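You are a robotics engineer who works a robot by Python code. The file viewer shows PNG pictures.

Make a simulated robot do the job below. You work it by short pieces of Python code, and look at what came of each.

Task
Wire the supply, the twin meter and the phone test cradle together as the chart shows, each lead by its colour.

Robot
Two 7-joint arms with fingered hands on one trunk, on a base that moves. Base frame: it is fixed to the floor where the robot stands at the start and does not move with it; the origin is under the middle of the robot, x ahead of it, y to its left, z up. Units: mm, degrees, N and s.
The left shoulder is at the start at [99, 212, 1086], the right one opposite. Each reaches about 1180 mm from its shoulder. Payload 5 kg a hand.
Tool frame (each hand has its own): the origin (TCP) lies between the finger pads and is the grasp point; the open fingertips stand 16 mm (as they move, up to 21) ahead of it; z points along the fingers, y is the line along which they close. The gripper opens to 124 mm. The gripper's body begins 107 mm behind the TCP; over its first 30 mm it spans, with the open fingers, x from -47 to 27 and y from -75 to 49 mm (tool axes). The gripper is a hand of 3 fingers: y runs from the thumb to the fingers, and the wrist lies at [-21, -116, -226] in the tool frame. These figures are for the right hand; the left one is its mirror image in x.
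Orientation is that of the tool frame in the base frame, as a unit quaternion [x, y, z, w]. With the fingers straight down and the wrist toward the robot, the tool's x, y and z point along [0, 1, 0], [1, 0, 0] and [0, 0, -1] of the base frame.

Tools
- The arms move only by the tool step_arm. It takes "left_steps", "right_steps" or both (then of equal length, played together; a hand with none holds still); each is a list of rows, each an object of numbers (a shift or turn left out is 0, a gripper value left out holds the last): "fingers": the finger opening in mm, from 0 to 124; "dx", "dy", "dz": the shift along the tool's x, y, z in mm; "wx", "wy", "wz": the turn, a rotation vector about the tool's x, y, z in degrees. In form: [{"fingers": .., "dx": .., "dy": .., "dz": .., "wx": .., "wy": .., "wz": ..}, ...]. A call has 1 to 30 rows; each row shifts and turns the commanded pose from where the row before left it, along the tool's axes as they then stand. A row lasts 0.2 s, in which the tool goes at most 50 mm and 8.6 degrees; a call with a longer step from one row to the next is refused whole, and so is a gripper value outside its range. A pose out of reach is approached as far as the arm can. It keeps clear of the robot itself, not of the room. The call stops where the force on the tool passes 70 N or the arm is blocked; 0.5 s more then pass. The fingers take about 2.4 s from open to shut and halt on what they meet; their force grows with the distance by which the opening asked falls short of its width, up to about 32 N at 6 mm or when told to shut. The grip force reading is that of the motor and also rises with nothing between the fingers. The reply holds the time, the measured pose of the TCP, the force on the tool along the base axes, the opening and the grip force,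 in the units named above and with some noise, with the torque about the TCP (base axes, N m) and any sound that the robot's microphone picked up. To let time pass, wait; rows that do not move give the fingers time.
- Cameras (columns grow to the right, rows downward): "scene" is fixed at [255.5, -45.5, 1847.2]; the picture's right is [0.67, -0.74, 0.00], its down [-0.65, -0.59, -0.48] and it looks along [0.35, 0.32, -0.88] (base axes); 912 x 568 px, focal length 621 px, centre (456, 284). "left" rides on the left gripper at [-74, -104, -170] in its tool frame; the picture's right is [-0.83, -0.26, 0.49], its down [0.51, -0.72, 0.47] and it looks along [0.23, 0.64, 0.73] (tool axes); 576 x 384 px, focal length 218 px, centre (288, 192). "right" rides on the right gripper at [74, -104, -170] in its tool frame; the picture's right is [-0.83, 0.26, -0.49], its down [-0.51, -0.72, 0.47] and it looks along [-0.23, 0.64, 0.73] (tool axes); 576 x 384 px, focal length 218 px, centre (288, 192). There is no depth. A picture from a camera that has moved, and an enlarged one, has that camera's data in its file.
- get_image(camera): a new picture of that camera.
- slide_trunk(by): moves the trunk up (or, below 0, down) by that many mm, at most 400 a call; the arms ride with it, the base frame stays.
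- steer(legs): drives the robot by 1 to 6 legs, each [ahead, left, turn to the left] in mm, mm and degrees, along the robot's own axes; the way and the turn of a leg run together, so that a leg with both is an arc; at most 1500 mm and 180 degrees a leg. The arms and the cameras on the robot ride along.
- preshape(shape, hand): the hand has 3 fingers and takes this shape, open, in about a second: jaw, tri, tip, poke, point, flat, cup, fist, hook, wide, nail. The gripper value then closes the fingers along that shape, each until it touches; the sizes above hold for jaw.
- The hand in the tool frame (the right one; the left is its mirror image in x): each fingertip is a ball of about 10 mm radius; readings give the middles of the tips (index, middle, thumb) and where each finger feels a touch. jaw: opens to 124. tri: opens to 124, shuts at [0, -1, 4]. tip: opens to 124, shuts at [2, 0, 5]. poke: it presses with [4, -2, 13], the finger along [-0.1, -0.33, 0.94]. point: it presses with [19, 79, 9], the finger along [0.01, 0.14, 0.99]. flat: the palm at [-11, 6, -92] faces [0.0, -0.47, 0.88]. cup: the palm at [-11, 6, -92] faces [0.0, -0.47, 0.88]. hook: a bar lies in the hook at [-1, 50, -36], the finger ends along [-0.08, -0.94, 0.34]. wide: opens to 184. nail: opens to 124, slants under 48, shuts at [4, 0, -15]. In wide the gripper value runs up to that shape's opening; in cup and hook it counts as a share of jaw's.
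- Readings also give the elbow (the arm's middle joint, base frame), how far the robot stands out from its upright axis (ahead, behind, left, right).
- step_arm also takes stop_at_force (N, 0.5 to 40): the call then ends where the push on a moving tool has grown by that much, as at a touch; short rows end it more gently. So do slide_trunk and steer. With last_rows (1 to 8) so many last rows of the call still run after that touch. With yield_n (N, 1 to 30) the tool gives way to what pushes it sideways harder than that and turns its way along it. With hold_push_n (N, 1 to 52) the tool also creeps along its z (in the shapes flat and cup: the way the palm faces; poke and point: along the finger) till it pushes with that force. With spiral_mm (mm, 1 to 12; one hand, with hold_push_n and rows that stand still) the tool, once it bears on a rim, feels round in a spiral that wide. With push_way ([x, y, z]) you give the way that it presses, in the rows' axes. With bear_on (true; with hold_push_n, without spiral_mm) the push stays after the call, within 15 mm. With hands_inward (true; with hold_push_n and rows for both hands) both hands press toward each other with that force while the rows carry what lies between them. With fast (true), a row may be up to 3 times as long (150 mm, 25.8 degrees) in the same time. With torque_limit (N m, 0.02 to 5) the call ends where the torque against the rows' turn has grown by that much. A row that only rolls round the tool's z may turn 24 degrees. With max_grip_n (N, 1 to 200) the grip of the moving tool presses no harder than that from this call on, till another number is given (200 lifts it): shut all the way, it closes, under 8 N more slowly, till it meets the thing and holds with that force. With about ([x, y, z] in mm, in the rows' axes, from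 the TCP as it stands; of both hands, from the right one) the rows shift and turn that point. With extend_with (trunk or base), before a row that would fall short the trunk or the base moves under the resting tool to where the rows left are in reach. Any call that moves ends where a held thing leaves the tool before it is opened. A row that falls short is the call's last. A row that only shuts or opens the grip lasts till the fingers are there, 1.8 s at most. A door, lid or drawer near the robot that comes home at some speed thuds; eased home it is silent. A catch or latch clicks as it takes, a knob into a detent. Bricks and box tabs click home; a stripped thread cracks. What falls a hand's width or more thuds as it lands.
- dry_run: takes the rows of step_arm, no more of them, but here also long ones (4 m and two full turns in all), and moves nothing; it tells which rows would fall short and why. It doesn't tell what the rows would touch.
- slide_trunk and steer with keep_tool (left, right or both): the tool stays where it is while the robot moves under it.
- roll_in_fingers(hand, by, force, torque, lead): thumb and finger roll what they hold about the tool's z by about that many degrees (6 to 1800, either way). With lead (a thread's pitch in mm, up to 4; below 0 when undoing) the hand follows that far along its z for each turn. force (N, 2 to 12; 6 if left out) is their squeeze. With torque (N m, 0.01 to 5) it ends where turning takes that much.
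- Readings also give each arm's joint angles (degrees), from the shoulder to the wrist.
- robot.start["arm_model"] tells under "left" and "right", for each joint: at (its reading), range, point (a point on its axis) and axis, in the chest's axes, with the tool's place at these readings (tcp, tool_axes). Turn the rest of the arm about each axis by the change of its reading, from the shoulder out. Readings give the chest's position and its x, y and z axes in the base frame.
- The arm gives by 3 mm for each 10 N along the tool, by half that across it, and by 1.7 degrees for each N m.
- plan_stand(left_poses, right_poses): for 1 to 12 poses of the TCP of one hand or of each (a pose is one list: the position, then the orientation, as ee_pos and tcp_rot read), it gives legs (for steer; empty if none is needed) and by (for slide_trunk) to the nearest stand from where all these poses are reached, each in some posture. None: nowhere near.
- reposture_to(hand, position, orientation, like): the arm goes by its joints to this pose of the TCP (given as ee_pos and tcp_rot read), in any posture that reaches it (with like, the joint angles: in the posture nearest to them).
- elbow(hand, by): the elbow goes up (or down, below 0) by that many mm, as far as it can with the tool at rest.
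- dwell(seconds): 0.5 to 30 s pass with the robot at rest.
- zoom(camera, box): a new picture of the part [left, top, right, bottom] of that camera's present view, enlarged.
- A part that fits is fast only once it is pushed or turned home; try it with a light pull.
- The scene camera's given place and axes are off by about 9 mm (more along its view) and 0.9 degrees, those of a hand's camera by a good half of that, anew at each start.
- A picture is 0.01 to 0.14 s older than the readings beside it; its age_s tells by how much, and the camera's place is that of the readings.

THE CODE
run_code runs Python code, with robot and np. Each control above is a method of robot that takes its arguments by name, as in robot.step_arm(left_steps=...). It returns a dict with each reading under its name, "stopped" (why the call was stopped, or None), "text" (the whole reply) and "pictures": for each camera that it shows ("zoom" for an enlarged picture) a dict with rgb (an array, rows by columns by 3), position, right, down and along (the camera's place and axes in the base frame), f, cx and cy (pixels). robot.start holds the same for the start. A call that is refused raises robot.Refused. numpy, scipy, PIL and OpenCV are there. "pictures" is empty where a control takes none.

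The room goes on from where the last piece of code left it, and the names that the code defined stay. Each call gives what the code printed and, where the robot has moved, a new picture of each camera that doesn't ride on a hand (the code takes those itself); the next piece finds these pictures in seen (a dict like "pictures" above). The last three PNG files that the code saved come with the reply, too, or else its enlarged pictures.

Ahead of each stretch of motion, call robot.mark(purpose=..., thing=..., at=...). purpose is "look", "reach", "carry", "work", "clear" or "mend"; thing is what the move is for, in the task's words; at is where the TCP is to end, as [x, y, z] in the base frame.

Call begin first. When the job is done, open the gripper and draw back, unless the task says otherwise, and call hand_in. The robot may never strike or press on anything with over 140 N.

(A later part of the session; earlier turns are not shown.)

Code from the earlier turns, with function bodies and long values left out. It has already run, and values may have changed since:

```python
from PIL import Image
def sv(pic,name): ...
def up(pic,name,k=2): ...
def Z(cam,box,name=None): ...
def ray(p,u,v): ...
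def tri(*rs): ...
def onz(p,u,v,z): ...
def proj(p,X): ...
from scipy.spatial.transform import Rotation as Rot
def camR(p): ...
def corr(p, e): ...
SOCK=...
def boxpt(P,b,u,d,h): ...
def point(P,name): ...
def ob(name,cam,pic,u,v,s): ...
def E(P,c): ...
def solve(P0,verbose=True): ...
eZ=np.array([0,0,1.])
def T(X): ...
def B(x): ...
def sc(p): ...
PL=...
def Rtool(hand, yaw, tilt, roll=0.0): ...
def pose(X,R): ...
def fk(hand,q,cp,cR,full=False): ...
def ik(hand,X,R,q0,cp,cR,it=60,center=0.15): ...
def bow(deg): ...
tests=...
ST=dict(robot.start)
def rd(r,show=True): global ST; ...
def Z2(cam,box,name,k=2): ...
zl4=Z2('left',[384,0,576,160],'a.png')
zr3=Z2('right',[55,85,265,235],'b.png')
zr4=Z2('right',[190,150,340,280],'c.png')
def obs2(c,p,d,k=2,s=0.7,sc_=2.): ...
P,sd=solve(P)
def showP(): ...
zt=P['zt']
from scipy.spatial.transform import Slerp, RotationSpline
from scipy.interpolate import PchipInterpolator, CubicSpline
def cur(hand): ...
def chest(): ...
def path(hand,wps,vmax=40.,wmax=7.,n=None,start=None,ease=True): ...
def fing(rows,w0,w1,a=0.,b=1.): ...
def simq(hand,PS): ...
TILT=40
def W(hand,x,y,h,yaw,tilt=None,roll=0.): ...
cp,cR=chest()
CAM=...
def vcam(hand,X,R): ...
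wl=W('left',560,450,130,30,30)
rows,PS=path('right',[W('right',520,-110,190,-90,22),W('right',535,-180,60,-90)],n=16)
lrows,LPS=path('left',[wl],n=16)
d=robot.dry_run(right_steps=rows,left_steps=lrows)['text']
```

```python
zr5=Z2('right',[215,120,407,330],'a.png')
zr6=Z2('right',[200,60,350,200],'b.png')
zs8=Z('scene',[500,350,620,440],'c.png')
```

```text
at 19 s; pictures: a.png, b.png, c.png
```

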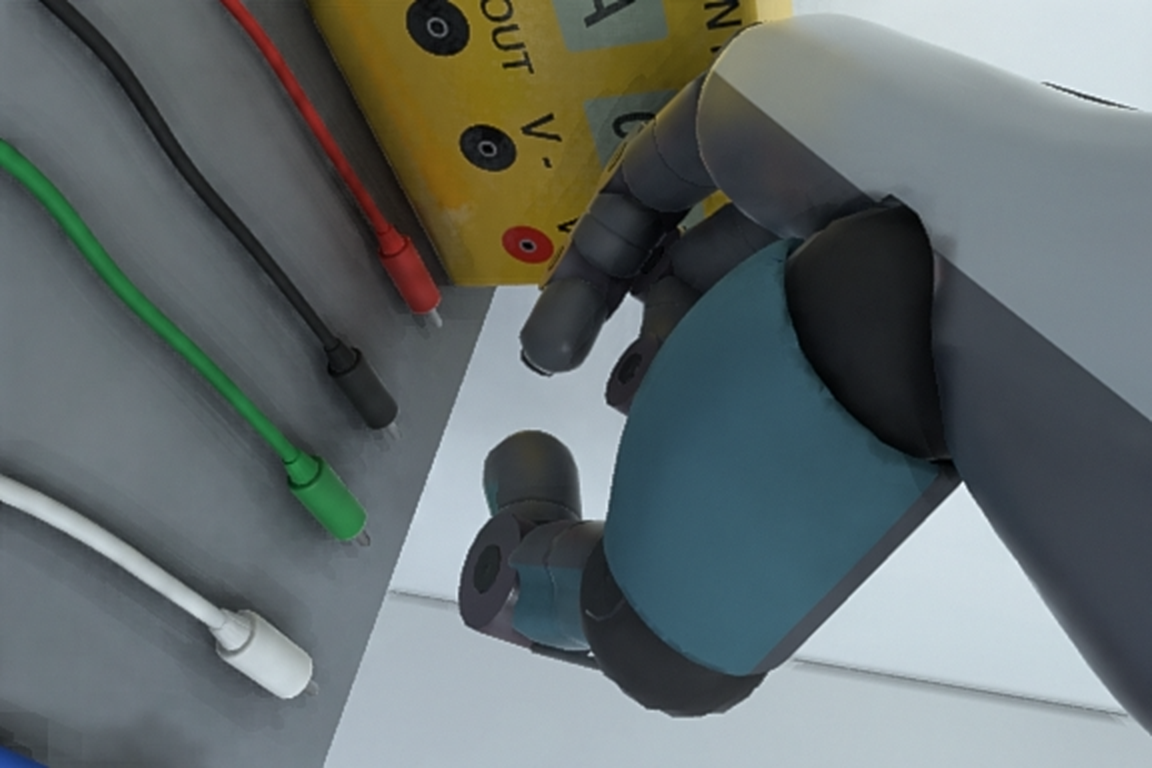

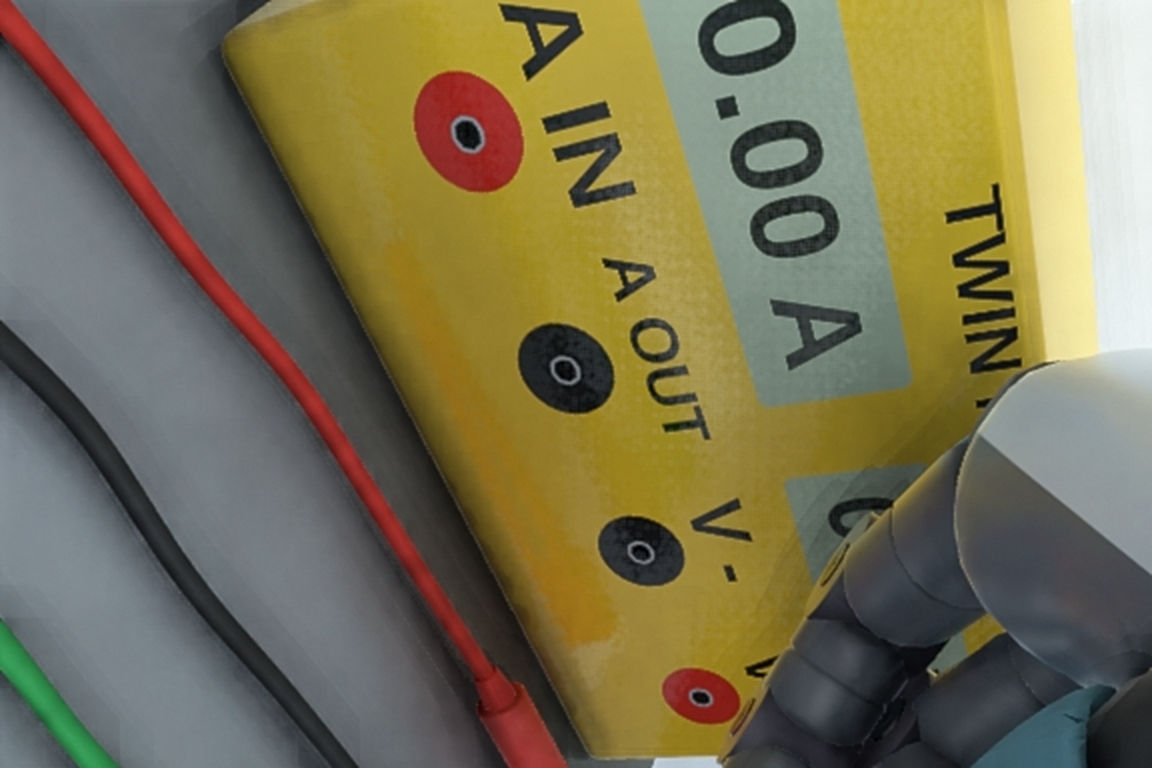

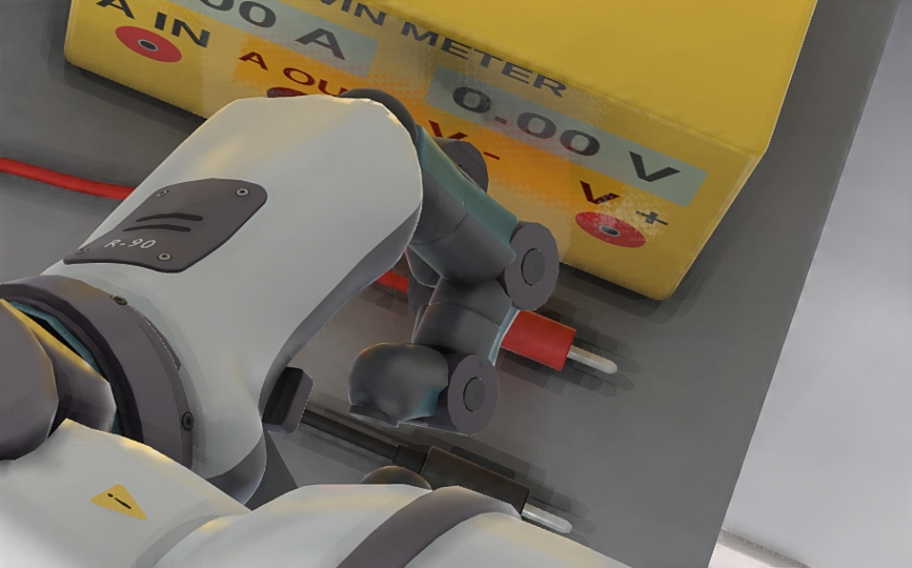

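```python
obs2('r',zr6,{'AIN':(468,133),'AOUT':(565,370),'V-':(641,552),'V+':(701,697),'M:bfl':(220,44)})
obs2('r',zr5,{'M:bfr':(451,287)})
ob('V+','s',zs8,610,230,1.5);ob('AIN','s',zs8,148,44,1.5)
zl5=Z2('left',[260,0,410,180],'a.png')
P,sd=solve(P);showP();zt=P['zt']
def hc(p,hand): return corr(p,E(P,hand[0]))
def toolray(p,hand,u,v):
    X,R=cur(hand);o,d=ray(p,u,v);return R.T@(o-X),R.T@d
def onx(p,hand,u,v,x):
    o,d=toolray(p,hand,u,v);return o+d*(x-o[0])/d[0]
print('mid PIP',onx(sc(zs8),'right',532,265,-27),'mid DIP',onx(sc(zs8),'right',473,393,-26),'mid tip',onx(sc(zs8),'right',385,380,-13),'idx PIP',onx(sc(zs8),'right',465,165,-7))
print('disk dia',85/zs8['f']*np.linalg.norm(cur('right')[0]-zs8['position']+[0,0,40]))
q=hc(zr5,'right')
print('mid DIP',onx(q,'right',314,184,-4),'thumb IP',onx(q,'right',244,284,17),'idx DIP',onx(q,'right',295,120,5),'idx PIP',onx(q,'right',322,80,6))
X,R=cur('right')
for t in ST['right_fingertips']: print(t,proj(q,X+R@t)*2,proj(sc(zs8),X+R@t))
zs9=Z('scene',[150,200,280,290],'b.png')
```

```text
rms 0.7313760815965606
big S- l [-0.6 -3.3]
big T+ l [-3.1  0.1]
{'zt': (804.0, 1.5), 'r': (6.3, 0.5), 'Sx': (490.0, 1.8), 'Sa': (19.6, 0.2), 'Sh': (147.7, 0.8), 'Ssh': (39.0, 0.7), 'Cx': (565.8, 1.9), 'Ca': (17.8, 0.2), 'Ch': (82.7, 1.1), 'Csh': (40.0, 0.7), 'Mx': (602.9, 1.8), 'Ma': (18.3, 0.1), 'Mh': (124.7, 1.5), 'Msh': (37.9, 0.6), 's0': (5.5, 3.3), 's1': (2.8, 3.7), 's2': (0.6, 1.6), 's3': (-0.6, 0.2), 's4': (0.2, 0.2), 's5': (0.1, 0.1), 'l0': (1.3, 2.0), 'l1': (-1.5, 1.2), 'l2': (7.9, 1.9), 'l3': (0.1, 0.1), 'l4': (-0.3, 0.1), 'l5': (-0.4, 0.1), 'r0': (-2.1, 1.2), 'r1': (-0.6, 1.6), 'r2': (0.8, 1.2), 'r3': (-0.3, 0.1), 'r4': (-0.4, 0.1), 'r5': (0.1, 0.1)}
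S- [623.3 287.  842.9]
S+ [624.5 218.9 842.9]
IN- [649.  135.2 843.9]
IN+ [648.4  91.4 843.9]
T- [647.9  47.8 843.9]
T+ [647.3   3.9 843.9]
AIN [621.4 -65.4 841.9]
AOUT [ 621.3 -109.6  841.9]
V- [ 621.1 -153.7  841.9]
V+ [ 621.  -197.4  841.9]
mid PIP [-27.   41.9 -36.9] mid DIP [-26.    4.9 -40.3] mid tip [-13.   -2.1 -57. ] idx PIP [ -7.   61.1 -49.6]
disk dia 21.47320384048852
mid DIP [ -4.    3.7 -39.6] thumb IP [ 17.  -52.8 -40.8] idx DIP [  5.   50.9 -22.1] idx PIP [  6.   65.6 -44.1]
[4.9, 20.7, -13.6] [550.4 337. ] [444.5 372.6]
[-13.1, -4.2, -55.5] [702.9 390.8] [385.6 391. ]
[3.1, -20.3, -15.6] [523.  477.1] [392.2 517.7]
at 19 s; pictures: a.png, b.png
```

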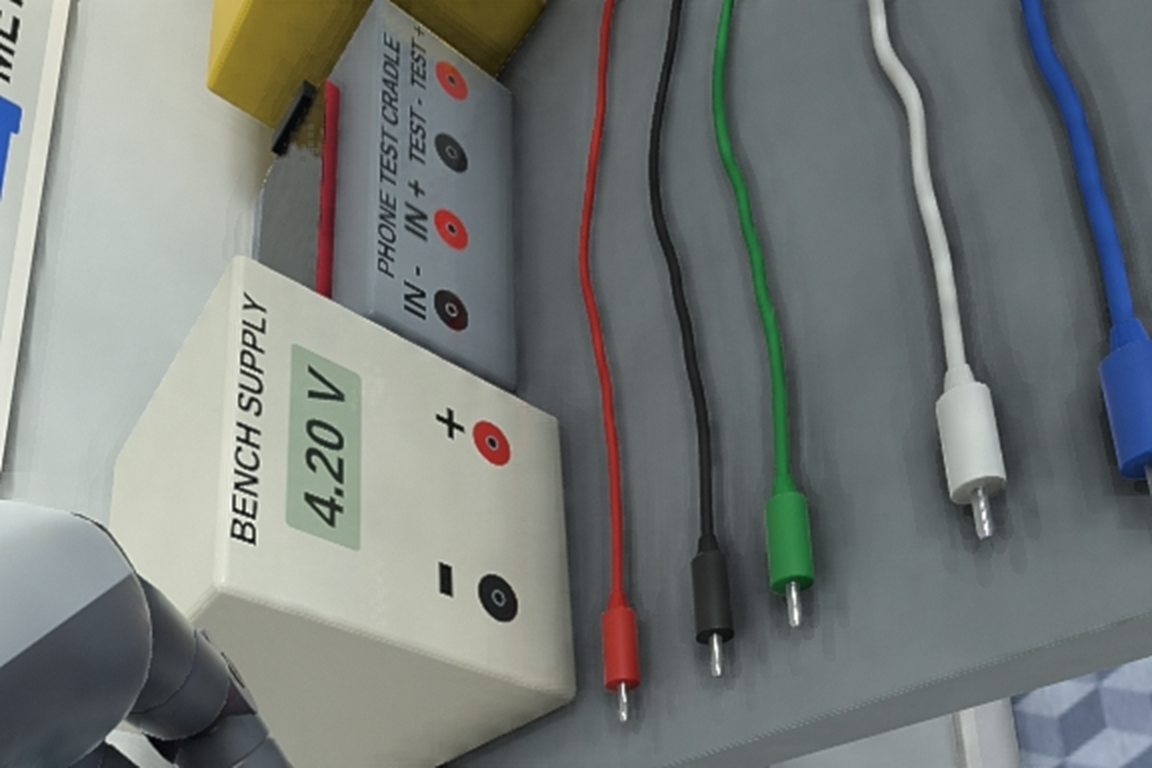

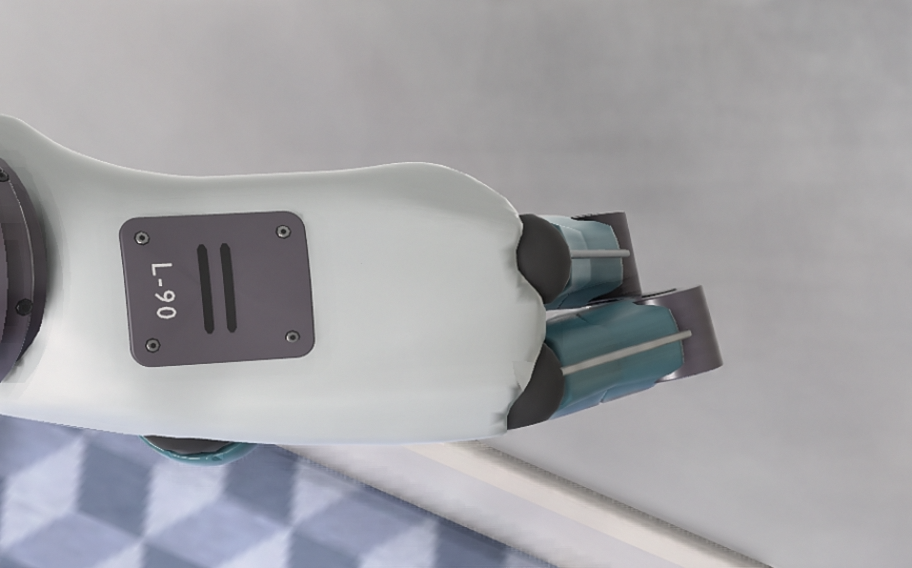

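```python
obs2('l',zl5,{'S-':(498,597),'S+':(492,443),'IN-':(451,310),'IN+':(451,229),'T-':(451,152),'T+':(451,80),'S:tfl':(221,588),'S:tfr':(241,255),'S:bfl':(577,698),'S:bfr':(556,417),'p:rL':(624,720),'p:kL':(717,675)})
P,sd=solve(P);showP();zt=P['zt']
for k,(p,*uv) in PL.items():
    X=[T(onz(sc(p),u,v,zt+6)) for u,v in uv];print(k,((X[1]+X[2])/2)[:2])
robot.mark(purpose='reach',thing='black lead, right plug',at=list(B([550,-183,zt+35])))
r=rd(robot.preshape(shape='tip',hand='right'));print(r['right_fingertips'])
rows,PS=path('right',[W('right',537,-181,55,-90,38),W('right',548,-182,35,-90,35)],n=11)
fing(rows,116,22,0,0.55)
r=rd(robot.step_arm(right_steps=rows));print(r['right_fingertips'])
zr5=Z2('right',[215,120,407,330],'a.png')
zs8=Z('scene',[500,350,620,440],'c.png')
```

```text
rms 0.7608875115390551
big S:tfl l [5.5 3.8]
big S- l [-0.5 -3.7]
big T+ l [-2.7  0.1]
big AIN r [-1.6  0. ]
{'zt': (802.9, 1.0), 'r': (6.2, 0.5), 'Sx': (487.9, 0.8), 'Sa': (19.8, 0.1), 'Sh': (147.5, 0.7), 'Ssh': (39.0, 0.6), 'Cx': (564.1, 0.8), 'Ca': (17.9, 0.1), 'Ch': (82.9, 1.0), 'Csh': (40.2, 0.6), 'Mx': (601.7, 0.7), 'Ma': (18.5, 0.1), 'Mh': (125.0, 1.5), 'Msh': (37.7, 0.6), 's0': (4.3, 3.2), 's1': (2.6, 3.6), 's2': (0.0, 1.4), 's3': (-0.7, 0.2), 's4': (0.1, 0.2), 's5': (0.0, 0.1), 'l0': (-0.5, 0.8), 'l1': (0.2, 0.7), 'l2': (8.5, 1.5), 'l3': (-0.1, 0.1), 'l4': (-0.1, 0.1), 'l5': (-0.5, 0.1), 'r0': (-3.2, 1.0), 'r1': (-1.9, 0.9), 'r2': (0.3, 1.0), 'r3': (-0.4, 0.1), 'r4': (-0.5, 0.1), 'r5': (-0.1, 0.1)}
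S- [621.9 288.9 841.9]
S+ [623.4 220.8 841.9]
IN- [647.9 137.2 843.1]
IN+ [647.4  93.2 843.1]
T- [646.9  49.6 843.1]
T+ [646.4   5.6 843.1]
AIN [620.8 -63.8 840.6]
AOUT [ 620.7 -108.   840.6]
V- [ 620.7 -152.1  840.6]
V+ [ 620.6 -195.9  840.6]
rL [595.5 310.4]
kL [556.3 308. ]
gL [528.2 302.5]
wL [476.9 300.3]
bL [442.7 313.2]
rR [ 595.9 -184.3]
kR [ 550.5 -186.7]
gR [ 516.4 -192.1]
wR [ 474.  -194.7]
bR [ 434.6 -181.3]
t 20.1 stopped: None
  left T [559.3 448.6 936.9] F [0.8 0.1 0.1] w 34.7 g 0.0 q [ 29.  51.  -7. 112.  60. -62. -49.]
  right T [ 534.7 -180.8  867.1] F [ 0.4 -0.4  1.4] w 112.4 g 0.0 q [  88.   42. -100.  113.   20. -101.   64.]
[[0.7, 71.2, 3.1], [-13.1, -4.2, -55.5], [1.5, -69.5, 3.5]]
t 22.9 stopped: None
  left T [559.3 448.5 937. ] F [ 0.5 -0.3 -0.1] w 34.7 g 0.2 q [ 29.  51.  -7. 112.  60. -62. -49.]
  right T [ 549.  -181.1  838.3] F [ 0.4  0.4 -0.2] w 21.2 g 0.0 q [ 87.  43. -99. 110.  20. -94.  66.]
[[2.0, 20.5, 5.5], [-13.1, -4.1, -56.7], [-0.2, -20.9, 2.4]]
at 23 s; pictures: scene, a.png, c.png
```

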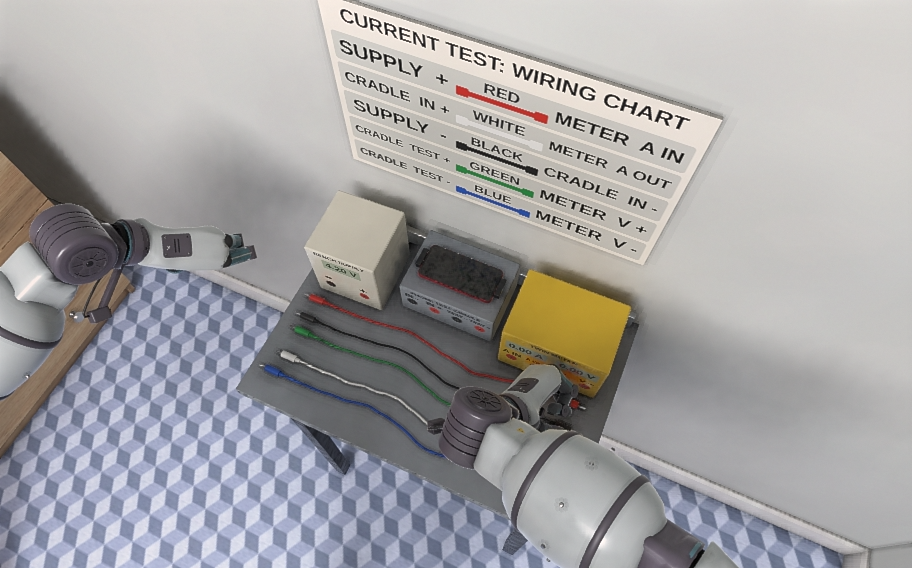

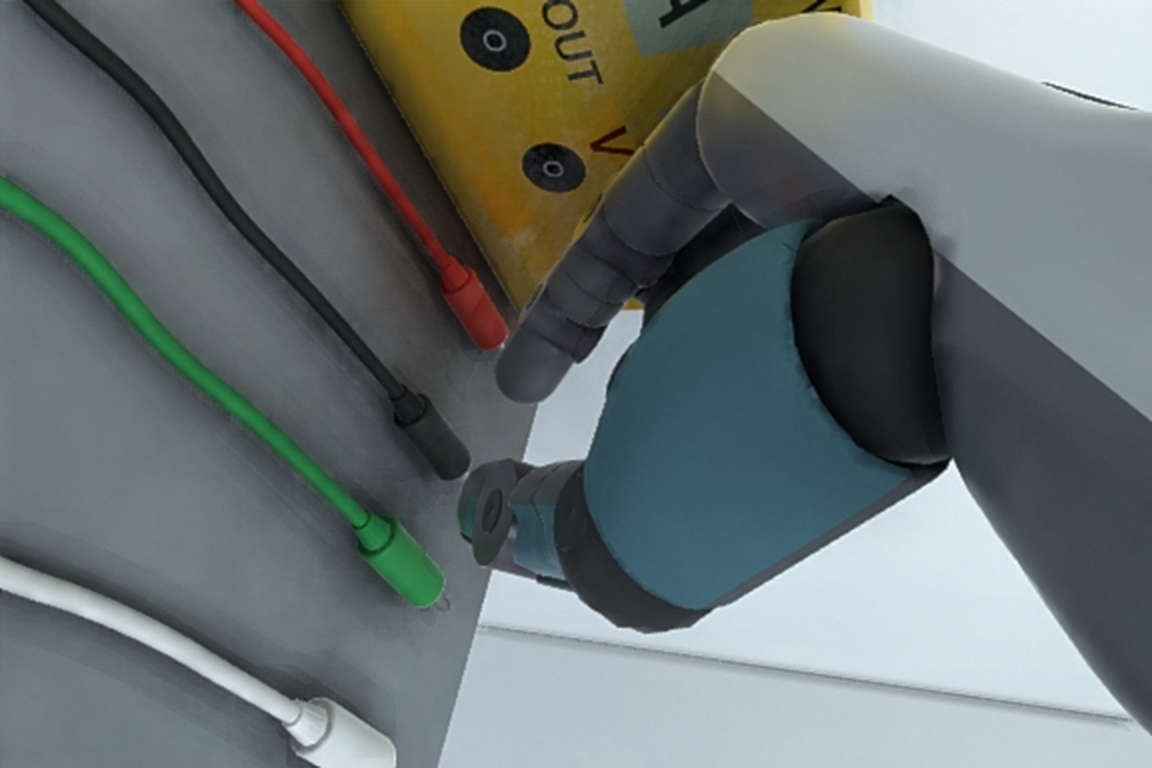

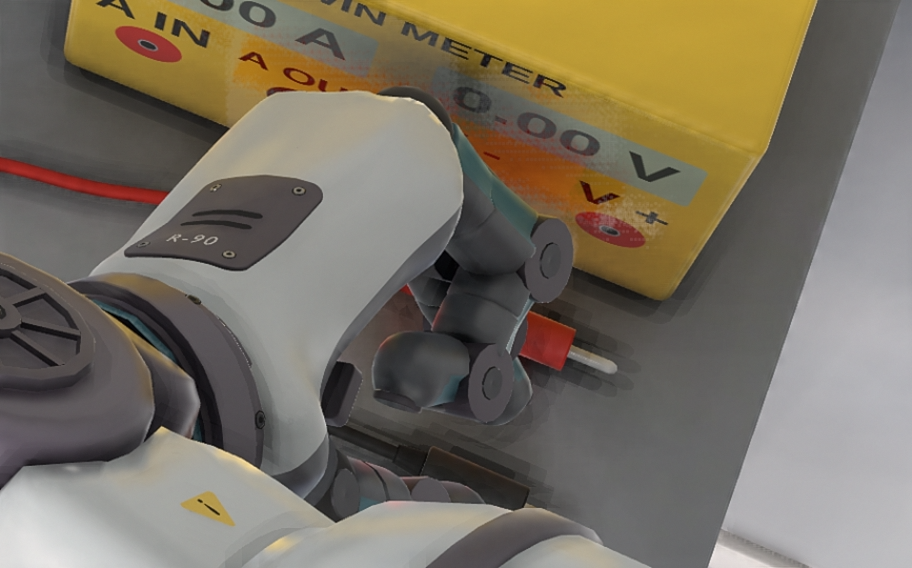

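```python
import cv2
def draw(pic,cam,items,name,k=2):
    im=np.asarray(pic['rgb']).astype(np.uint8);im=cv2.resize(im,None,fx=k,fy=k,interpolation=cv2.INTER_CUBIC).copy()
    q=corr(pic,E(P,cam[0]))
    for pts,col in items:
        uv=np.array([proj(q,x)*k for x in pts])
        if len(uv)==1: cv2.drawMarker(im,tuple(int(round(c)) for c in uv[0]),col,cv2.MARKER_CROSS,14,1)
        else: cv2.polylines(im,[np.round(uv*8).astype(np.int32)],False,col,1,cv2.LINE_AA,3)
    Image.fromarray(im).save(name)
def plugwire(c,d,col=(255,255,0)):
    d=d/np.linalg.norm(d);a=np.cross(d,eZ);a/=np.linalg.norm(a);b=np.cross(d,a);th=np.linspace(0,2*np.pi,25)
    ring=lambda s,r:[c+d*s+r*(a*np.cos(t)+b*np.sin(t)) for t in th]
    return [(ring(14,6),col),(ring(-14,6),col),(ring(-22.5,2.8),col),([c+d*14,c+d*27.5],col)]
PLUG={}
for k,(p,*uv) in PL.items():
    X=[onz(sc(p),u,v,zt+6) for u,v in uv];d=X[0]-X[3];PLUG[k]=((X[1]+X[2])/2,d/np.linalg.norm(d))
it=sum([plugwire(*PLUG[k]) for k in ('rR','kR','gR','wR')],[])+[([point(P,k)],(0,255,255)) for k in ('AOUT','V-')]
X,R=cur('right');it+=[([X+R@t],(255,0,255)) for t in ST['right_fingertips']]
draw(zr5,'right',it,'a.png')
```

```text
at 23 s; pictures: a.png
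```

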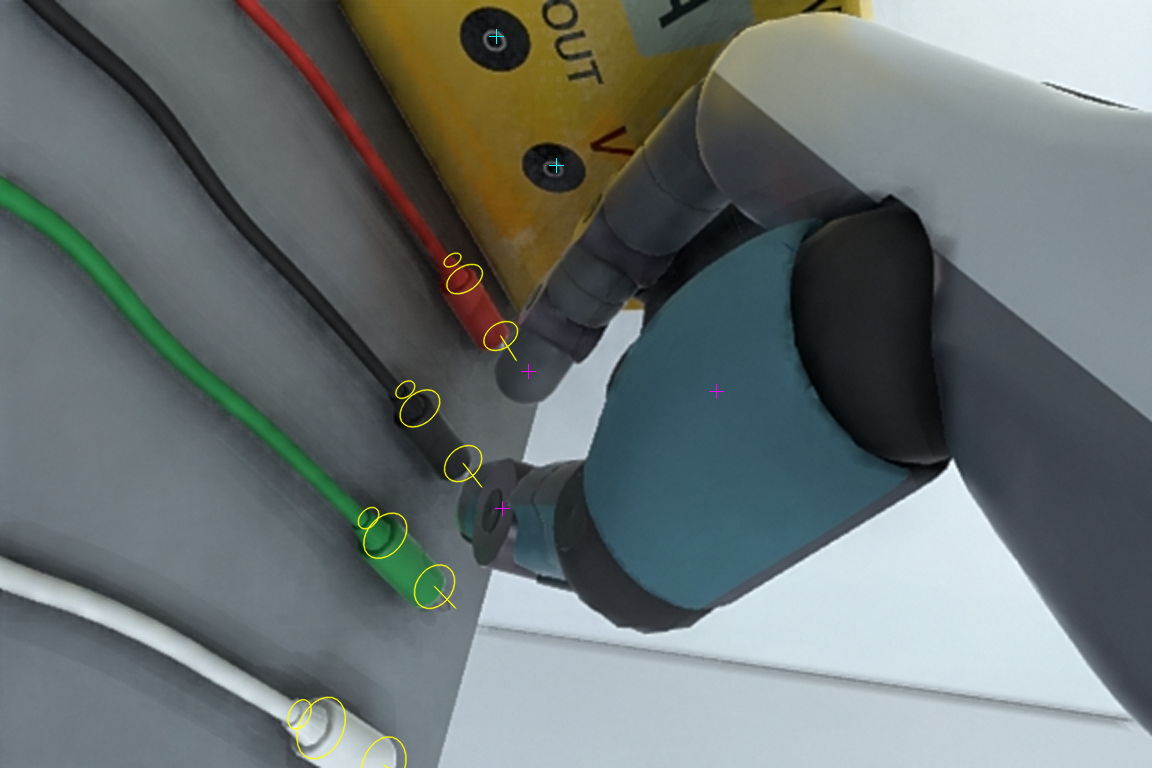

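```python
zt=800.5
for k,(p,*uv) in PL.items():
    X=[onz(sc(p),u,v,zt+6) for u,v in uv];d=X[0]-X[3];PLUG[k]=((X[1]+X[2])/2,d/np.linalg.norm(d));print(k,T(PLUG[k][0]))
G={'right':np.array([1.,0,4]),'left':np.array([-1.,0,4])}
TILT=35;ROLL=4
def WG(hand,x,y,h,yaw,tilt=None,roll=None,g=None):
    R=Rtool(hand,yaw,TILT if tilt is None else tilt,ROLL if roll is None else roll)
    return (B([x,y,zt+h])-R@(G[hand] if g is None else g),R)
def tips(hand):
    X,R=cur(hand);o=[T(X+R@np.array(t))-[0,0,zt] for t in ST[hand+'_fingertips']];print(hand,'index',o[0],'thumb',o[2],'tool',ST[hand+'_fingertips'][0],ST[hand+'_fingertips'][2]);return o
def go(hand,rows,show=True,**kw):
    r=rd(robot.step_arm(**{hand+'_steps':rows},**kw),False)
    if show:
        X,R=cur(hand)
        print('t',r['t'],'stop:',r['stopped'],'| pinch',T(X+R@G[hand])-[0,0,zt],'F',T(r[hand+'_force']),'w',r[hand+'_gripper_width'],'g',r[hand+'_finger_force'])
        ex=[l for l in r['text'].split('\n') if not any(l.startswith(s) for s in ('t:','left_','right_','trunk','robot x','stands','chest'))]
        ex+=[l for l in r['text'].split('\n') if l.startswith(hand+'_') and not any(l.startswith(hand+'_'+s) for s in ('ee_pos','tcp_rot','force:','wrist','gripper','finger_force','shape','fingertips','joint','elbow'))]
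        if ex: print('   ',ex)
    return r
c=T(PLUG['kR'][0])
robot.mark(purpose='reach',thing='black lead, right plug',at=list(WG('right',c[0]+1,c[1]+3,10,-90.7)[0]))
rows,PS=path('right',[WG('right',c[0]+1,c[1]+3,22,-90.7),WG('right',c[0]+1,c[1]+3,7,-90.7)],vmax=4,ease=False)
for w in rows: w['fingers']=18
r=go('right',rows,stop_at_force=3);tips('right')
zr5=Z2('right',[215,150,365,280],'a.png')
```

```text
rL [596.4 311.4 806.5]
kL [557.1 309.  806.5]
gL [528.9 303.5 806.5]
wL [477.5 301.3 806.5]
bL [443.2 314.2 806.5]
rR [ 596.8 -184.4  806.5]
kR [ 551.2 -186.9  806.5]
gR [ 517.1 -192.3  806.5]
wR [ 474.5 -194.9  806.5]
bR [ 435.1 -181.4  806.5]
t 24.8 stop: stopped in row 7 (right hand): the force on the tool changed by as much as was asked; the commanded pose now lies on the row's line, as far along as the tool got | pinch [ 552.8 -183.    12.8] F [ 0.8 -0.1  0. ] w 18.3 g 0.0
    ["right joints allow a turn about the tool's z of: [30.0, -240.0]", "stopped in row 7 (right hand): the force on the tool changed by as much as was asked; the commanded pose now lies on the row's line, as far along as the tool got", 'right_touch: [-, -, [3.5, -24.4, 17.0]]']
right index [ 571.5 -182.4   12.6] thumb [ 532.9 -184.2   11.4] tool [2.6, 18.6, 4.8] [-0.1, -19.9, 4.8]
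at 25 s; pictures: scene, a.png
```

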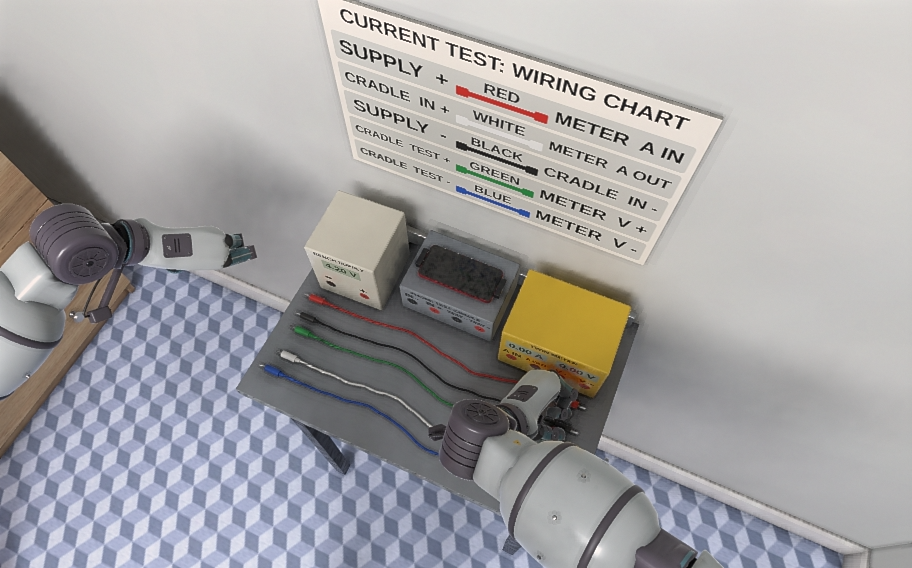

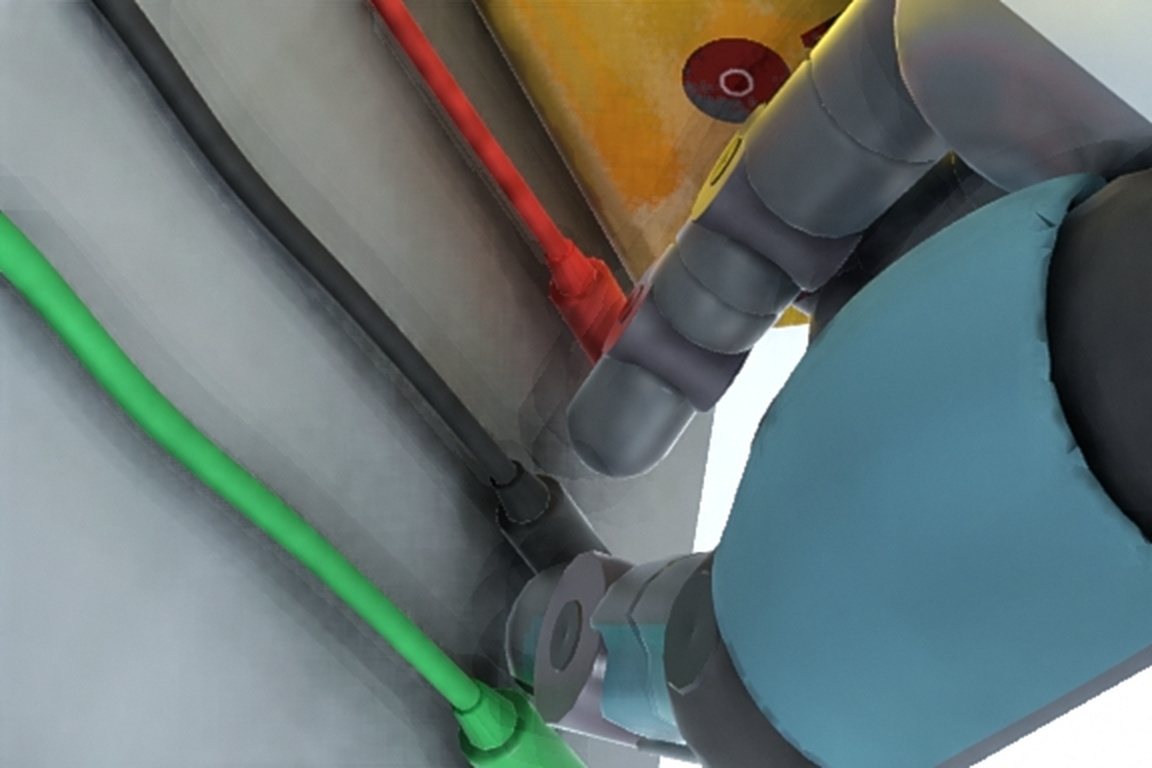

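```python
robot.mark(purpose='reach',thing='black lead, right plug',at=list(WG('right',552,-183.5,11,-90.7)[0]))
rows,PS=path('right',[WG('right',552,-183.5,11.3,-90.7,roll=1)],n=1)
rows[0]['fingers']=18
rows+=[{'fingers':0},{'fingers':0},{'fingers':0}]
r=go('right',rows,max_grip_n=20);tips('right')
zr5=Z2('right',[230,180,350,270],'a.png')
zs8=Z('scene',[510,380,620,460],'c.png')
```

```text
t 26.3 stop: None | pinch [ 552.6 -183.2   15.8] F [2.  0.9 7.6] w 1.9 g 7.2
    ["right joints allow a turn about the tool's z of: [90.0, -240.0]", 'right_mean force: [1.27, 0.35, 5.36]', 'right_touch: [[5.5, 0.8, 6.0], -, [0.8, -4.4, 9.0]]']
right index [ 557.4 -178.6   11.7] thumb [ 548.4 -186.    21. ] tool [7.2, 4.7, 4.7] [-4.4, -4.0, 1.3]
at 26 s; pictures: scene, a.png, c.png
```

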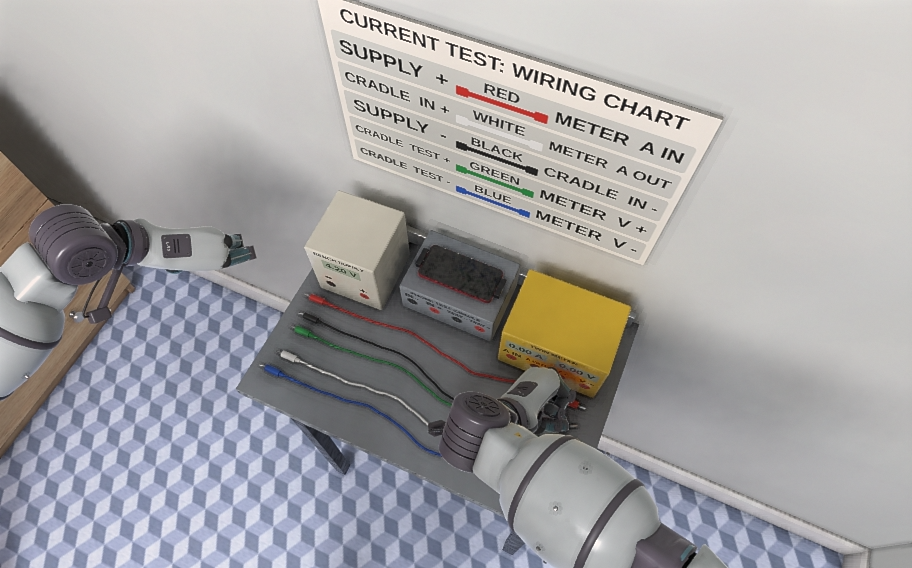

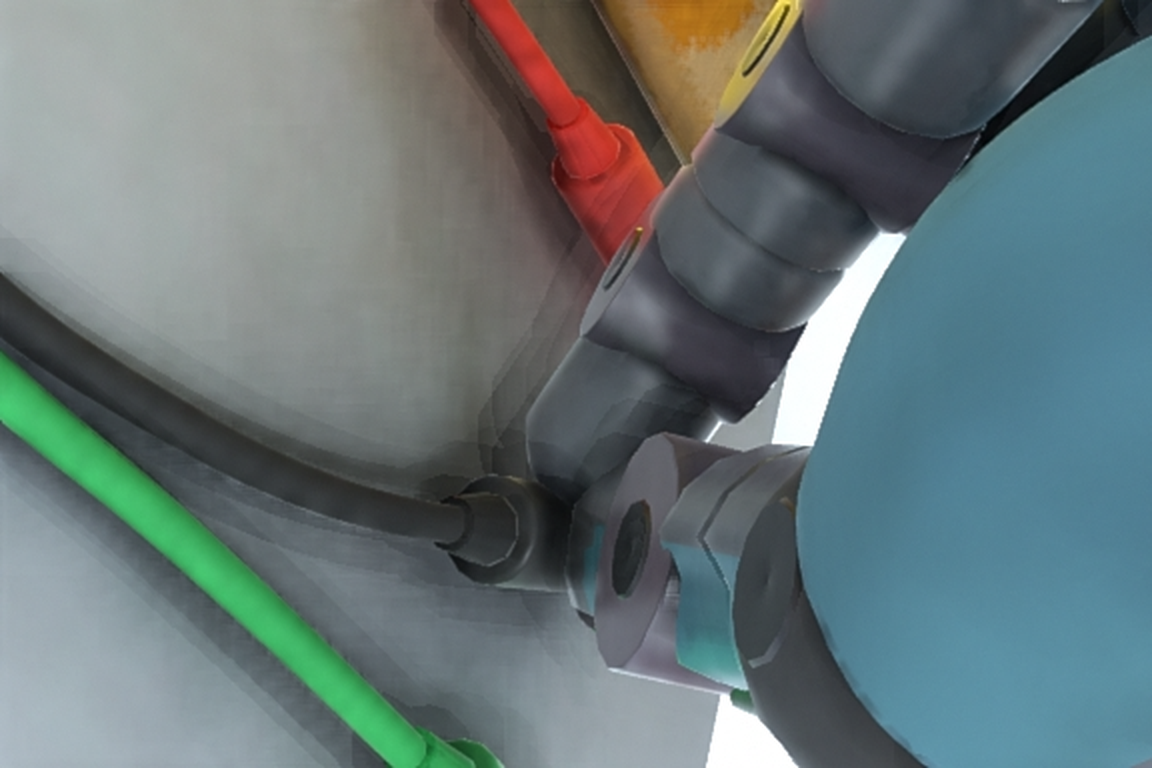

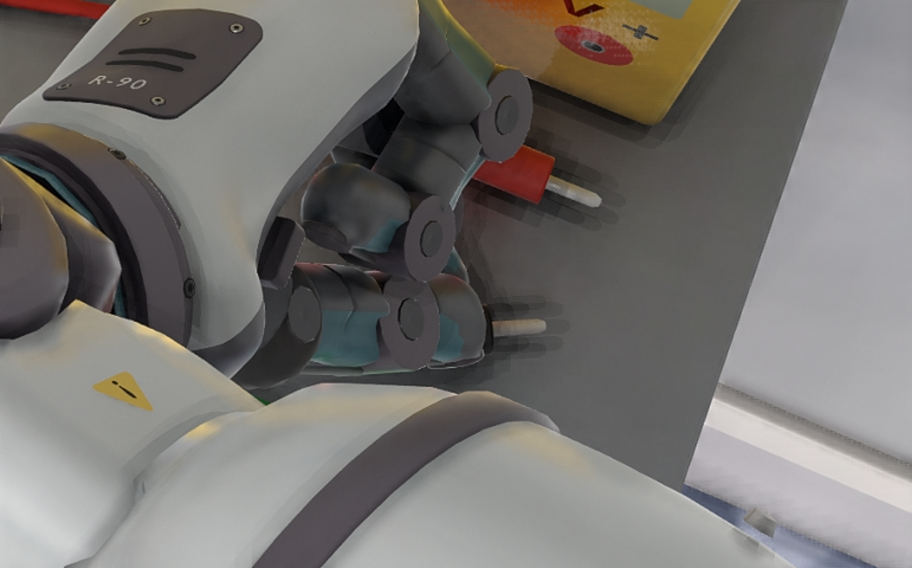

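```python
zl6=Z2('left',[235,180,331,290],'a.png')
zs9=Z('scene',[545,405,590,445],'b.png')
print(ST['text'])
```

```text
t: 26.3
left_ee_pos: [386.9, 604.2, 937.2]
left_tcp_rot: [0.882, 0.395, 0.234, -0.106]
left_force: [-1.2, 0.0, 0.3]
left_mean force: [0.35, -0.11, -0.12]
left_wrist_torque: [0.05, -0.02, 0.01]
left_gripper_width: 34.7
left_finger_force: 0.1
left_shape: nail
left_fingertips: [[-4.1, 26.5, -15.0], [12.9, -3.8, -57.2], [-2.7, -28.3, -16.3]]
left_joint angles: [29.0, 51.2, -6.7, 111.5, 59.7, -62.1, -49.3]
left_elbow: [-186.2, 604.1, 1027.8]
right_ee_pos: [581.6, 3.0, 820.1]
right_tcp_rot: [0.565, 0.768, -0.167, 0.251]
right_force: [1.6, 1.5, 7.6]
right_mean force: [1.27, 0.35, 5.36]
right_wrist_torque: [-0.02, -0.04, 0.01]
right_gripper_width: 1.9
right_finger_force: 7.2
right_shape: tip
right_fingertips: [[7.2, 4.7, 4.7], [-13.1, -4.6, -62.1], [-4.4, -4.0, 1.3]]
right_touch: [[5.5, 0.8, 6.0], -, [0.8, -4.4, 9.0]]
right_joint angles: [84.7, 42.3, -99.2, 108.6, 17.4, -93.1, 67.5]
right_elbow: [406.5, -344.1, 1160.0]
right joints allow a turn about the tool's z of: [90.0, -240.0]
trunk travel left (down, up): [-505.0, 58.0]
robot x, y, heading: [-129.8, 10.7, 18.8]
stands out: [720.0, 260.0, 676.0, 589.0]
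chest position: [-101.3, 18.1, 1326.3]
chest axes: [[0.8963, 0.3068, -0.3202], [-0.3239, 0.9461, -0.0001], [0.3029, 0.1038, 0.9474]]
at 26 s; pictures: a.png, b.png
```

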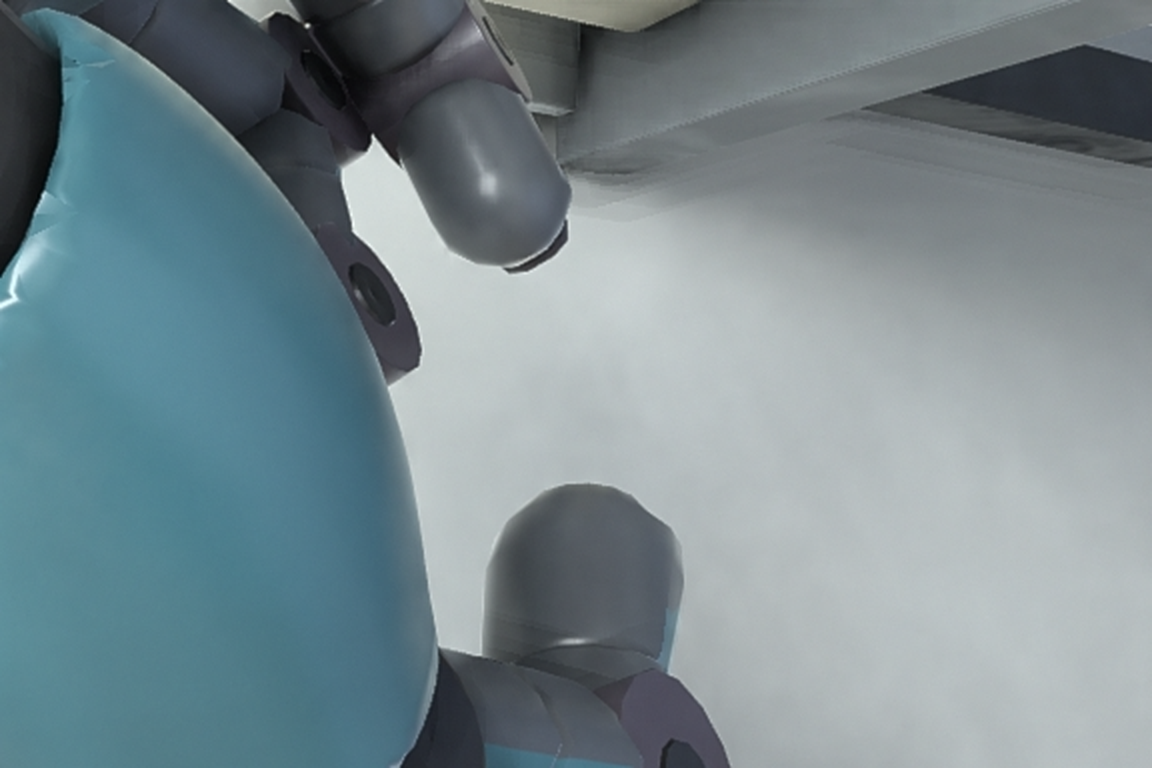

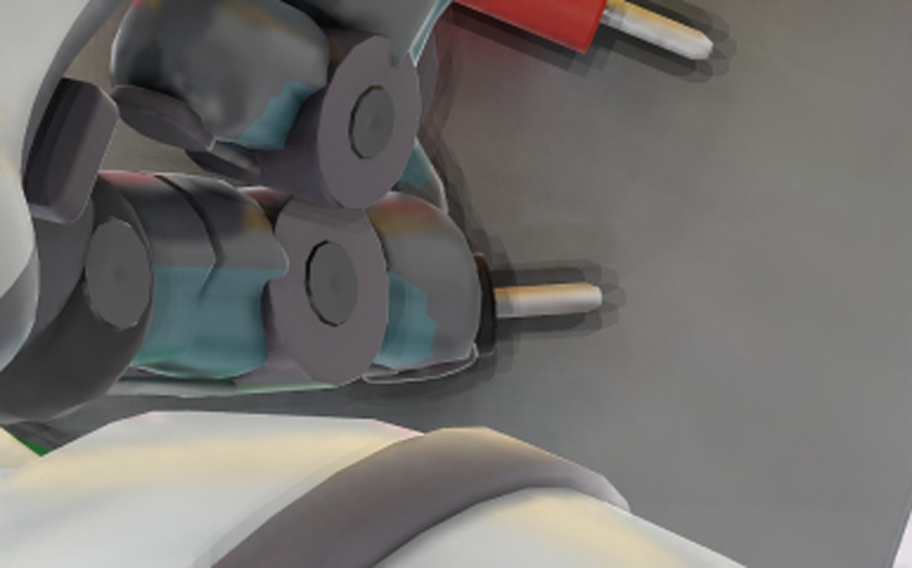

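```python
robot.mark(purpose='mend',thing='black lead, right plug',at=list(WG('right',550,-183,26,-68)[0]))
rows,PS=path('right',[WG('right',551,-183,24,-82,38,2),WG('right',550,-183,28,-66,40,2)],n=5)
for w in rows: w['fingers']=22
r=go('right',rows);tips('right')
zr5=Z2('right',[200,170,350,280],'a.png')
zs8=Z('scene',[510,380,620,460],'c.png')
```

```text
t 28.0 stop: None | pinch [ 549.6 -182.8   24.9] F [-0.9  0.2  0.2] w 22.1 g 0.0
    ["right joints allow a turn about the tool's z of: [60.0, -240.0]"]
right index [ 569.4 -174.3   24. ] thumb [ 529.7 -192.7   24.8] tool [1.6, 21.5, 5.3] [0.1, -22.2, 4.2]
at 28 s; pictures: scene, a.png, c.png
```

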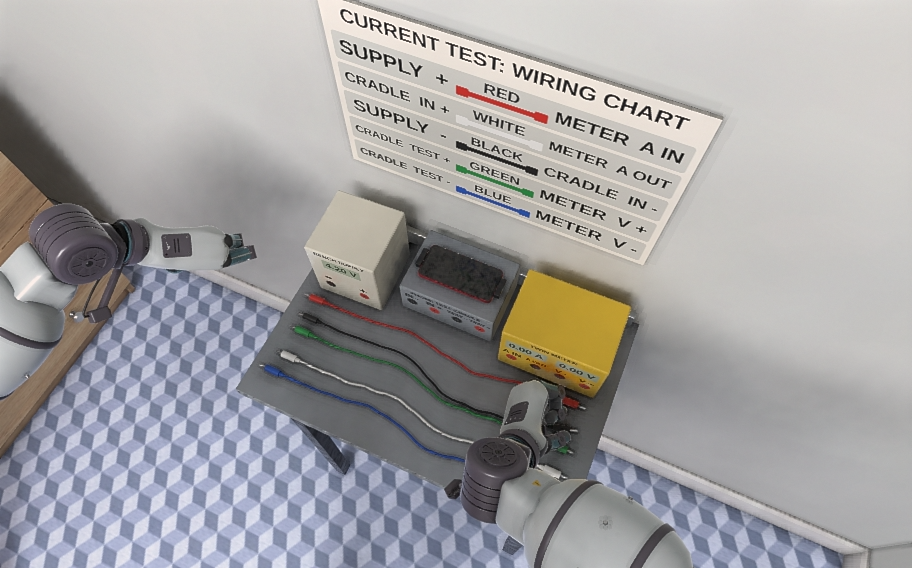

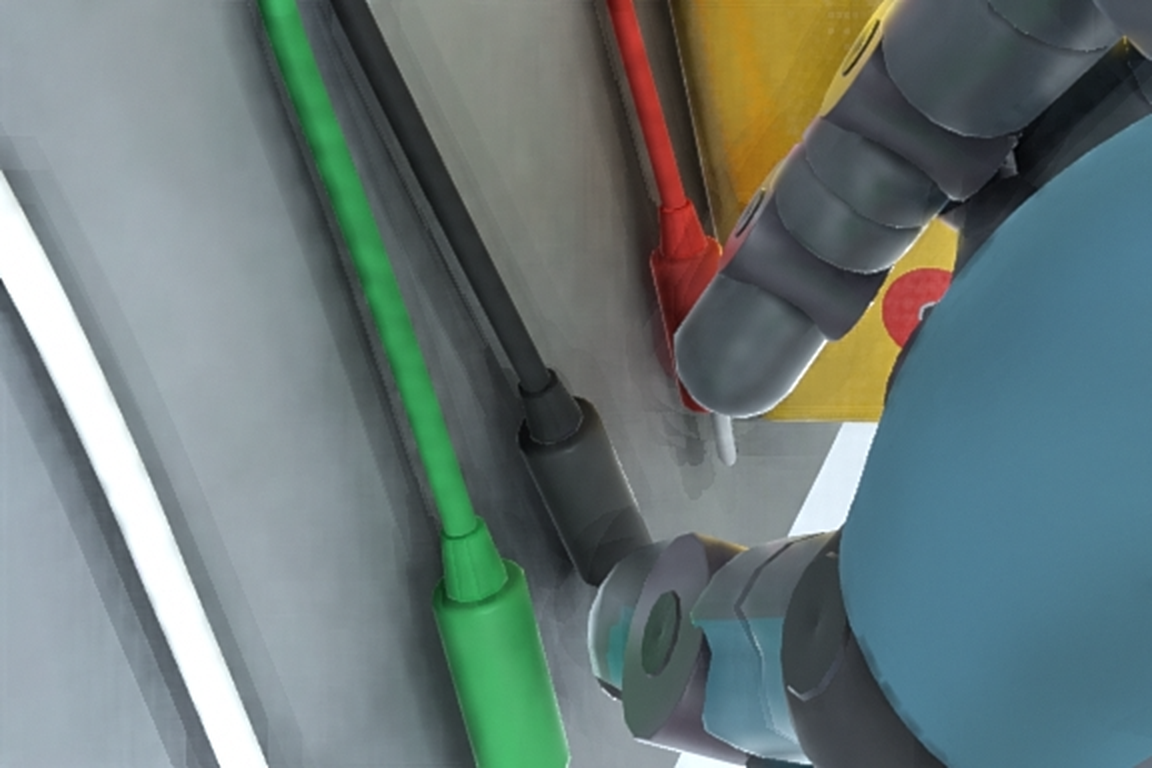

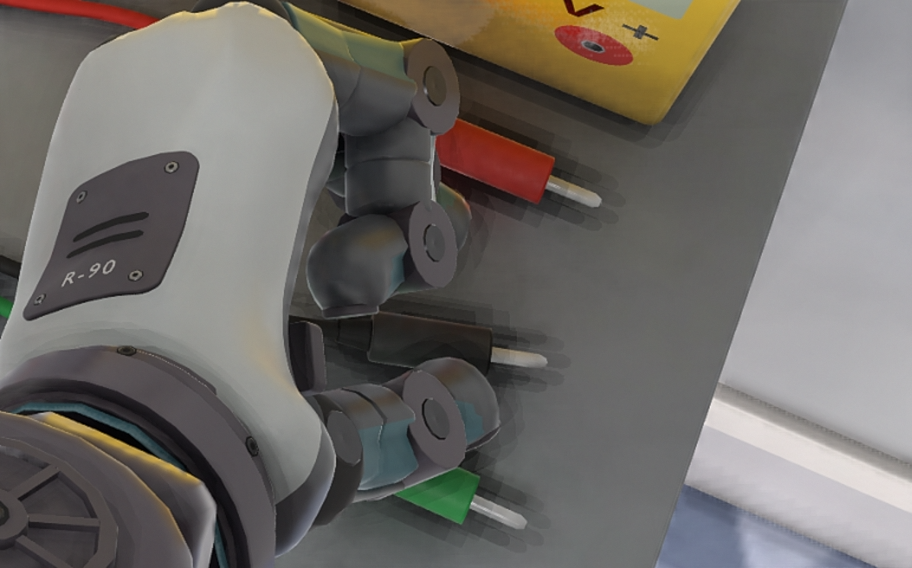

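```python
def setplug(k,p,tip,rear,cam='s',z=6.,Lr=41.5):
    q=corr(p,E(P,cam));a=onz(q,*tip,zt+z);b=onz(q,*rear,zt+z);d=(a-b)/np.linalg.norm(a-b)
    c=(a+b)/2+d*(Lr/2-27.5);PLUG[k]=(c,d);dd=T(d)
    print(k,T(c)-[0,0,zt],'yaw %.1f'%np.degrees(np.arctan2(dd[1],dd[0])),'len %.1f'%np.linalg.norm(a-b))
def pyaw(k): dd=T(PLUG[k][1]);return np.degrees(np.arctan2(dd[1],dd[0]))
setplug('kR',zs8,(548,361),(372,338))
print('green tip',T(onz(sc(zs8),526,524,zt+6)),T(PLUG['gR'][0]+27.5*PLUG['gR'][1]))
draw(zr5,'right',sum([plugwire(*PLUG[k]) for k in ('rR','kR','gR')],[]),'a.png')
```

```text
kR [ 547.9 -185.7    6. ] yaw -74.0 len 41.7
green tip [ 517.1 -219.6  806.5] [ 516.6 -219.8  806.5]
at 28 s; pictures: a.png
```

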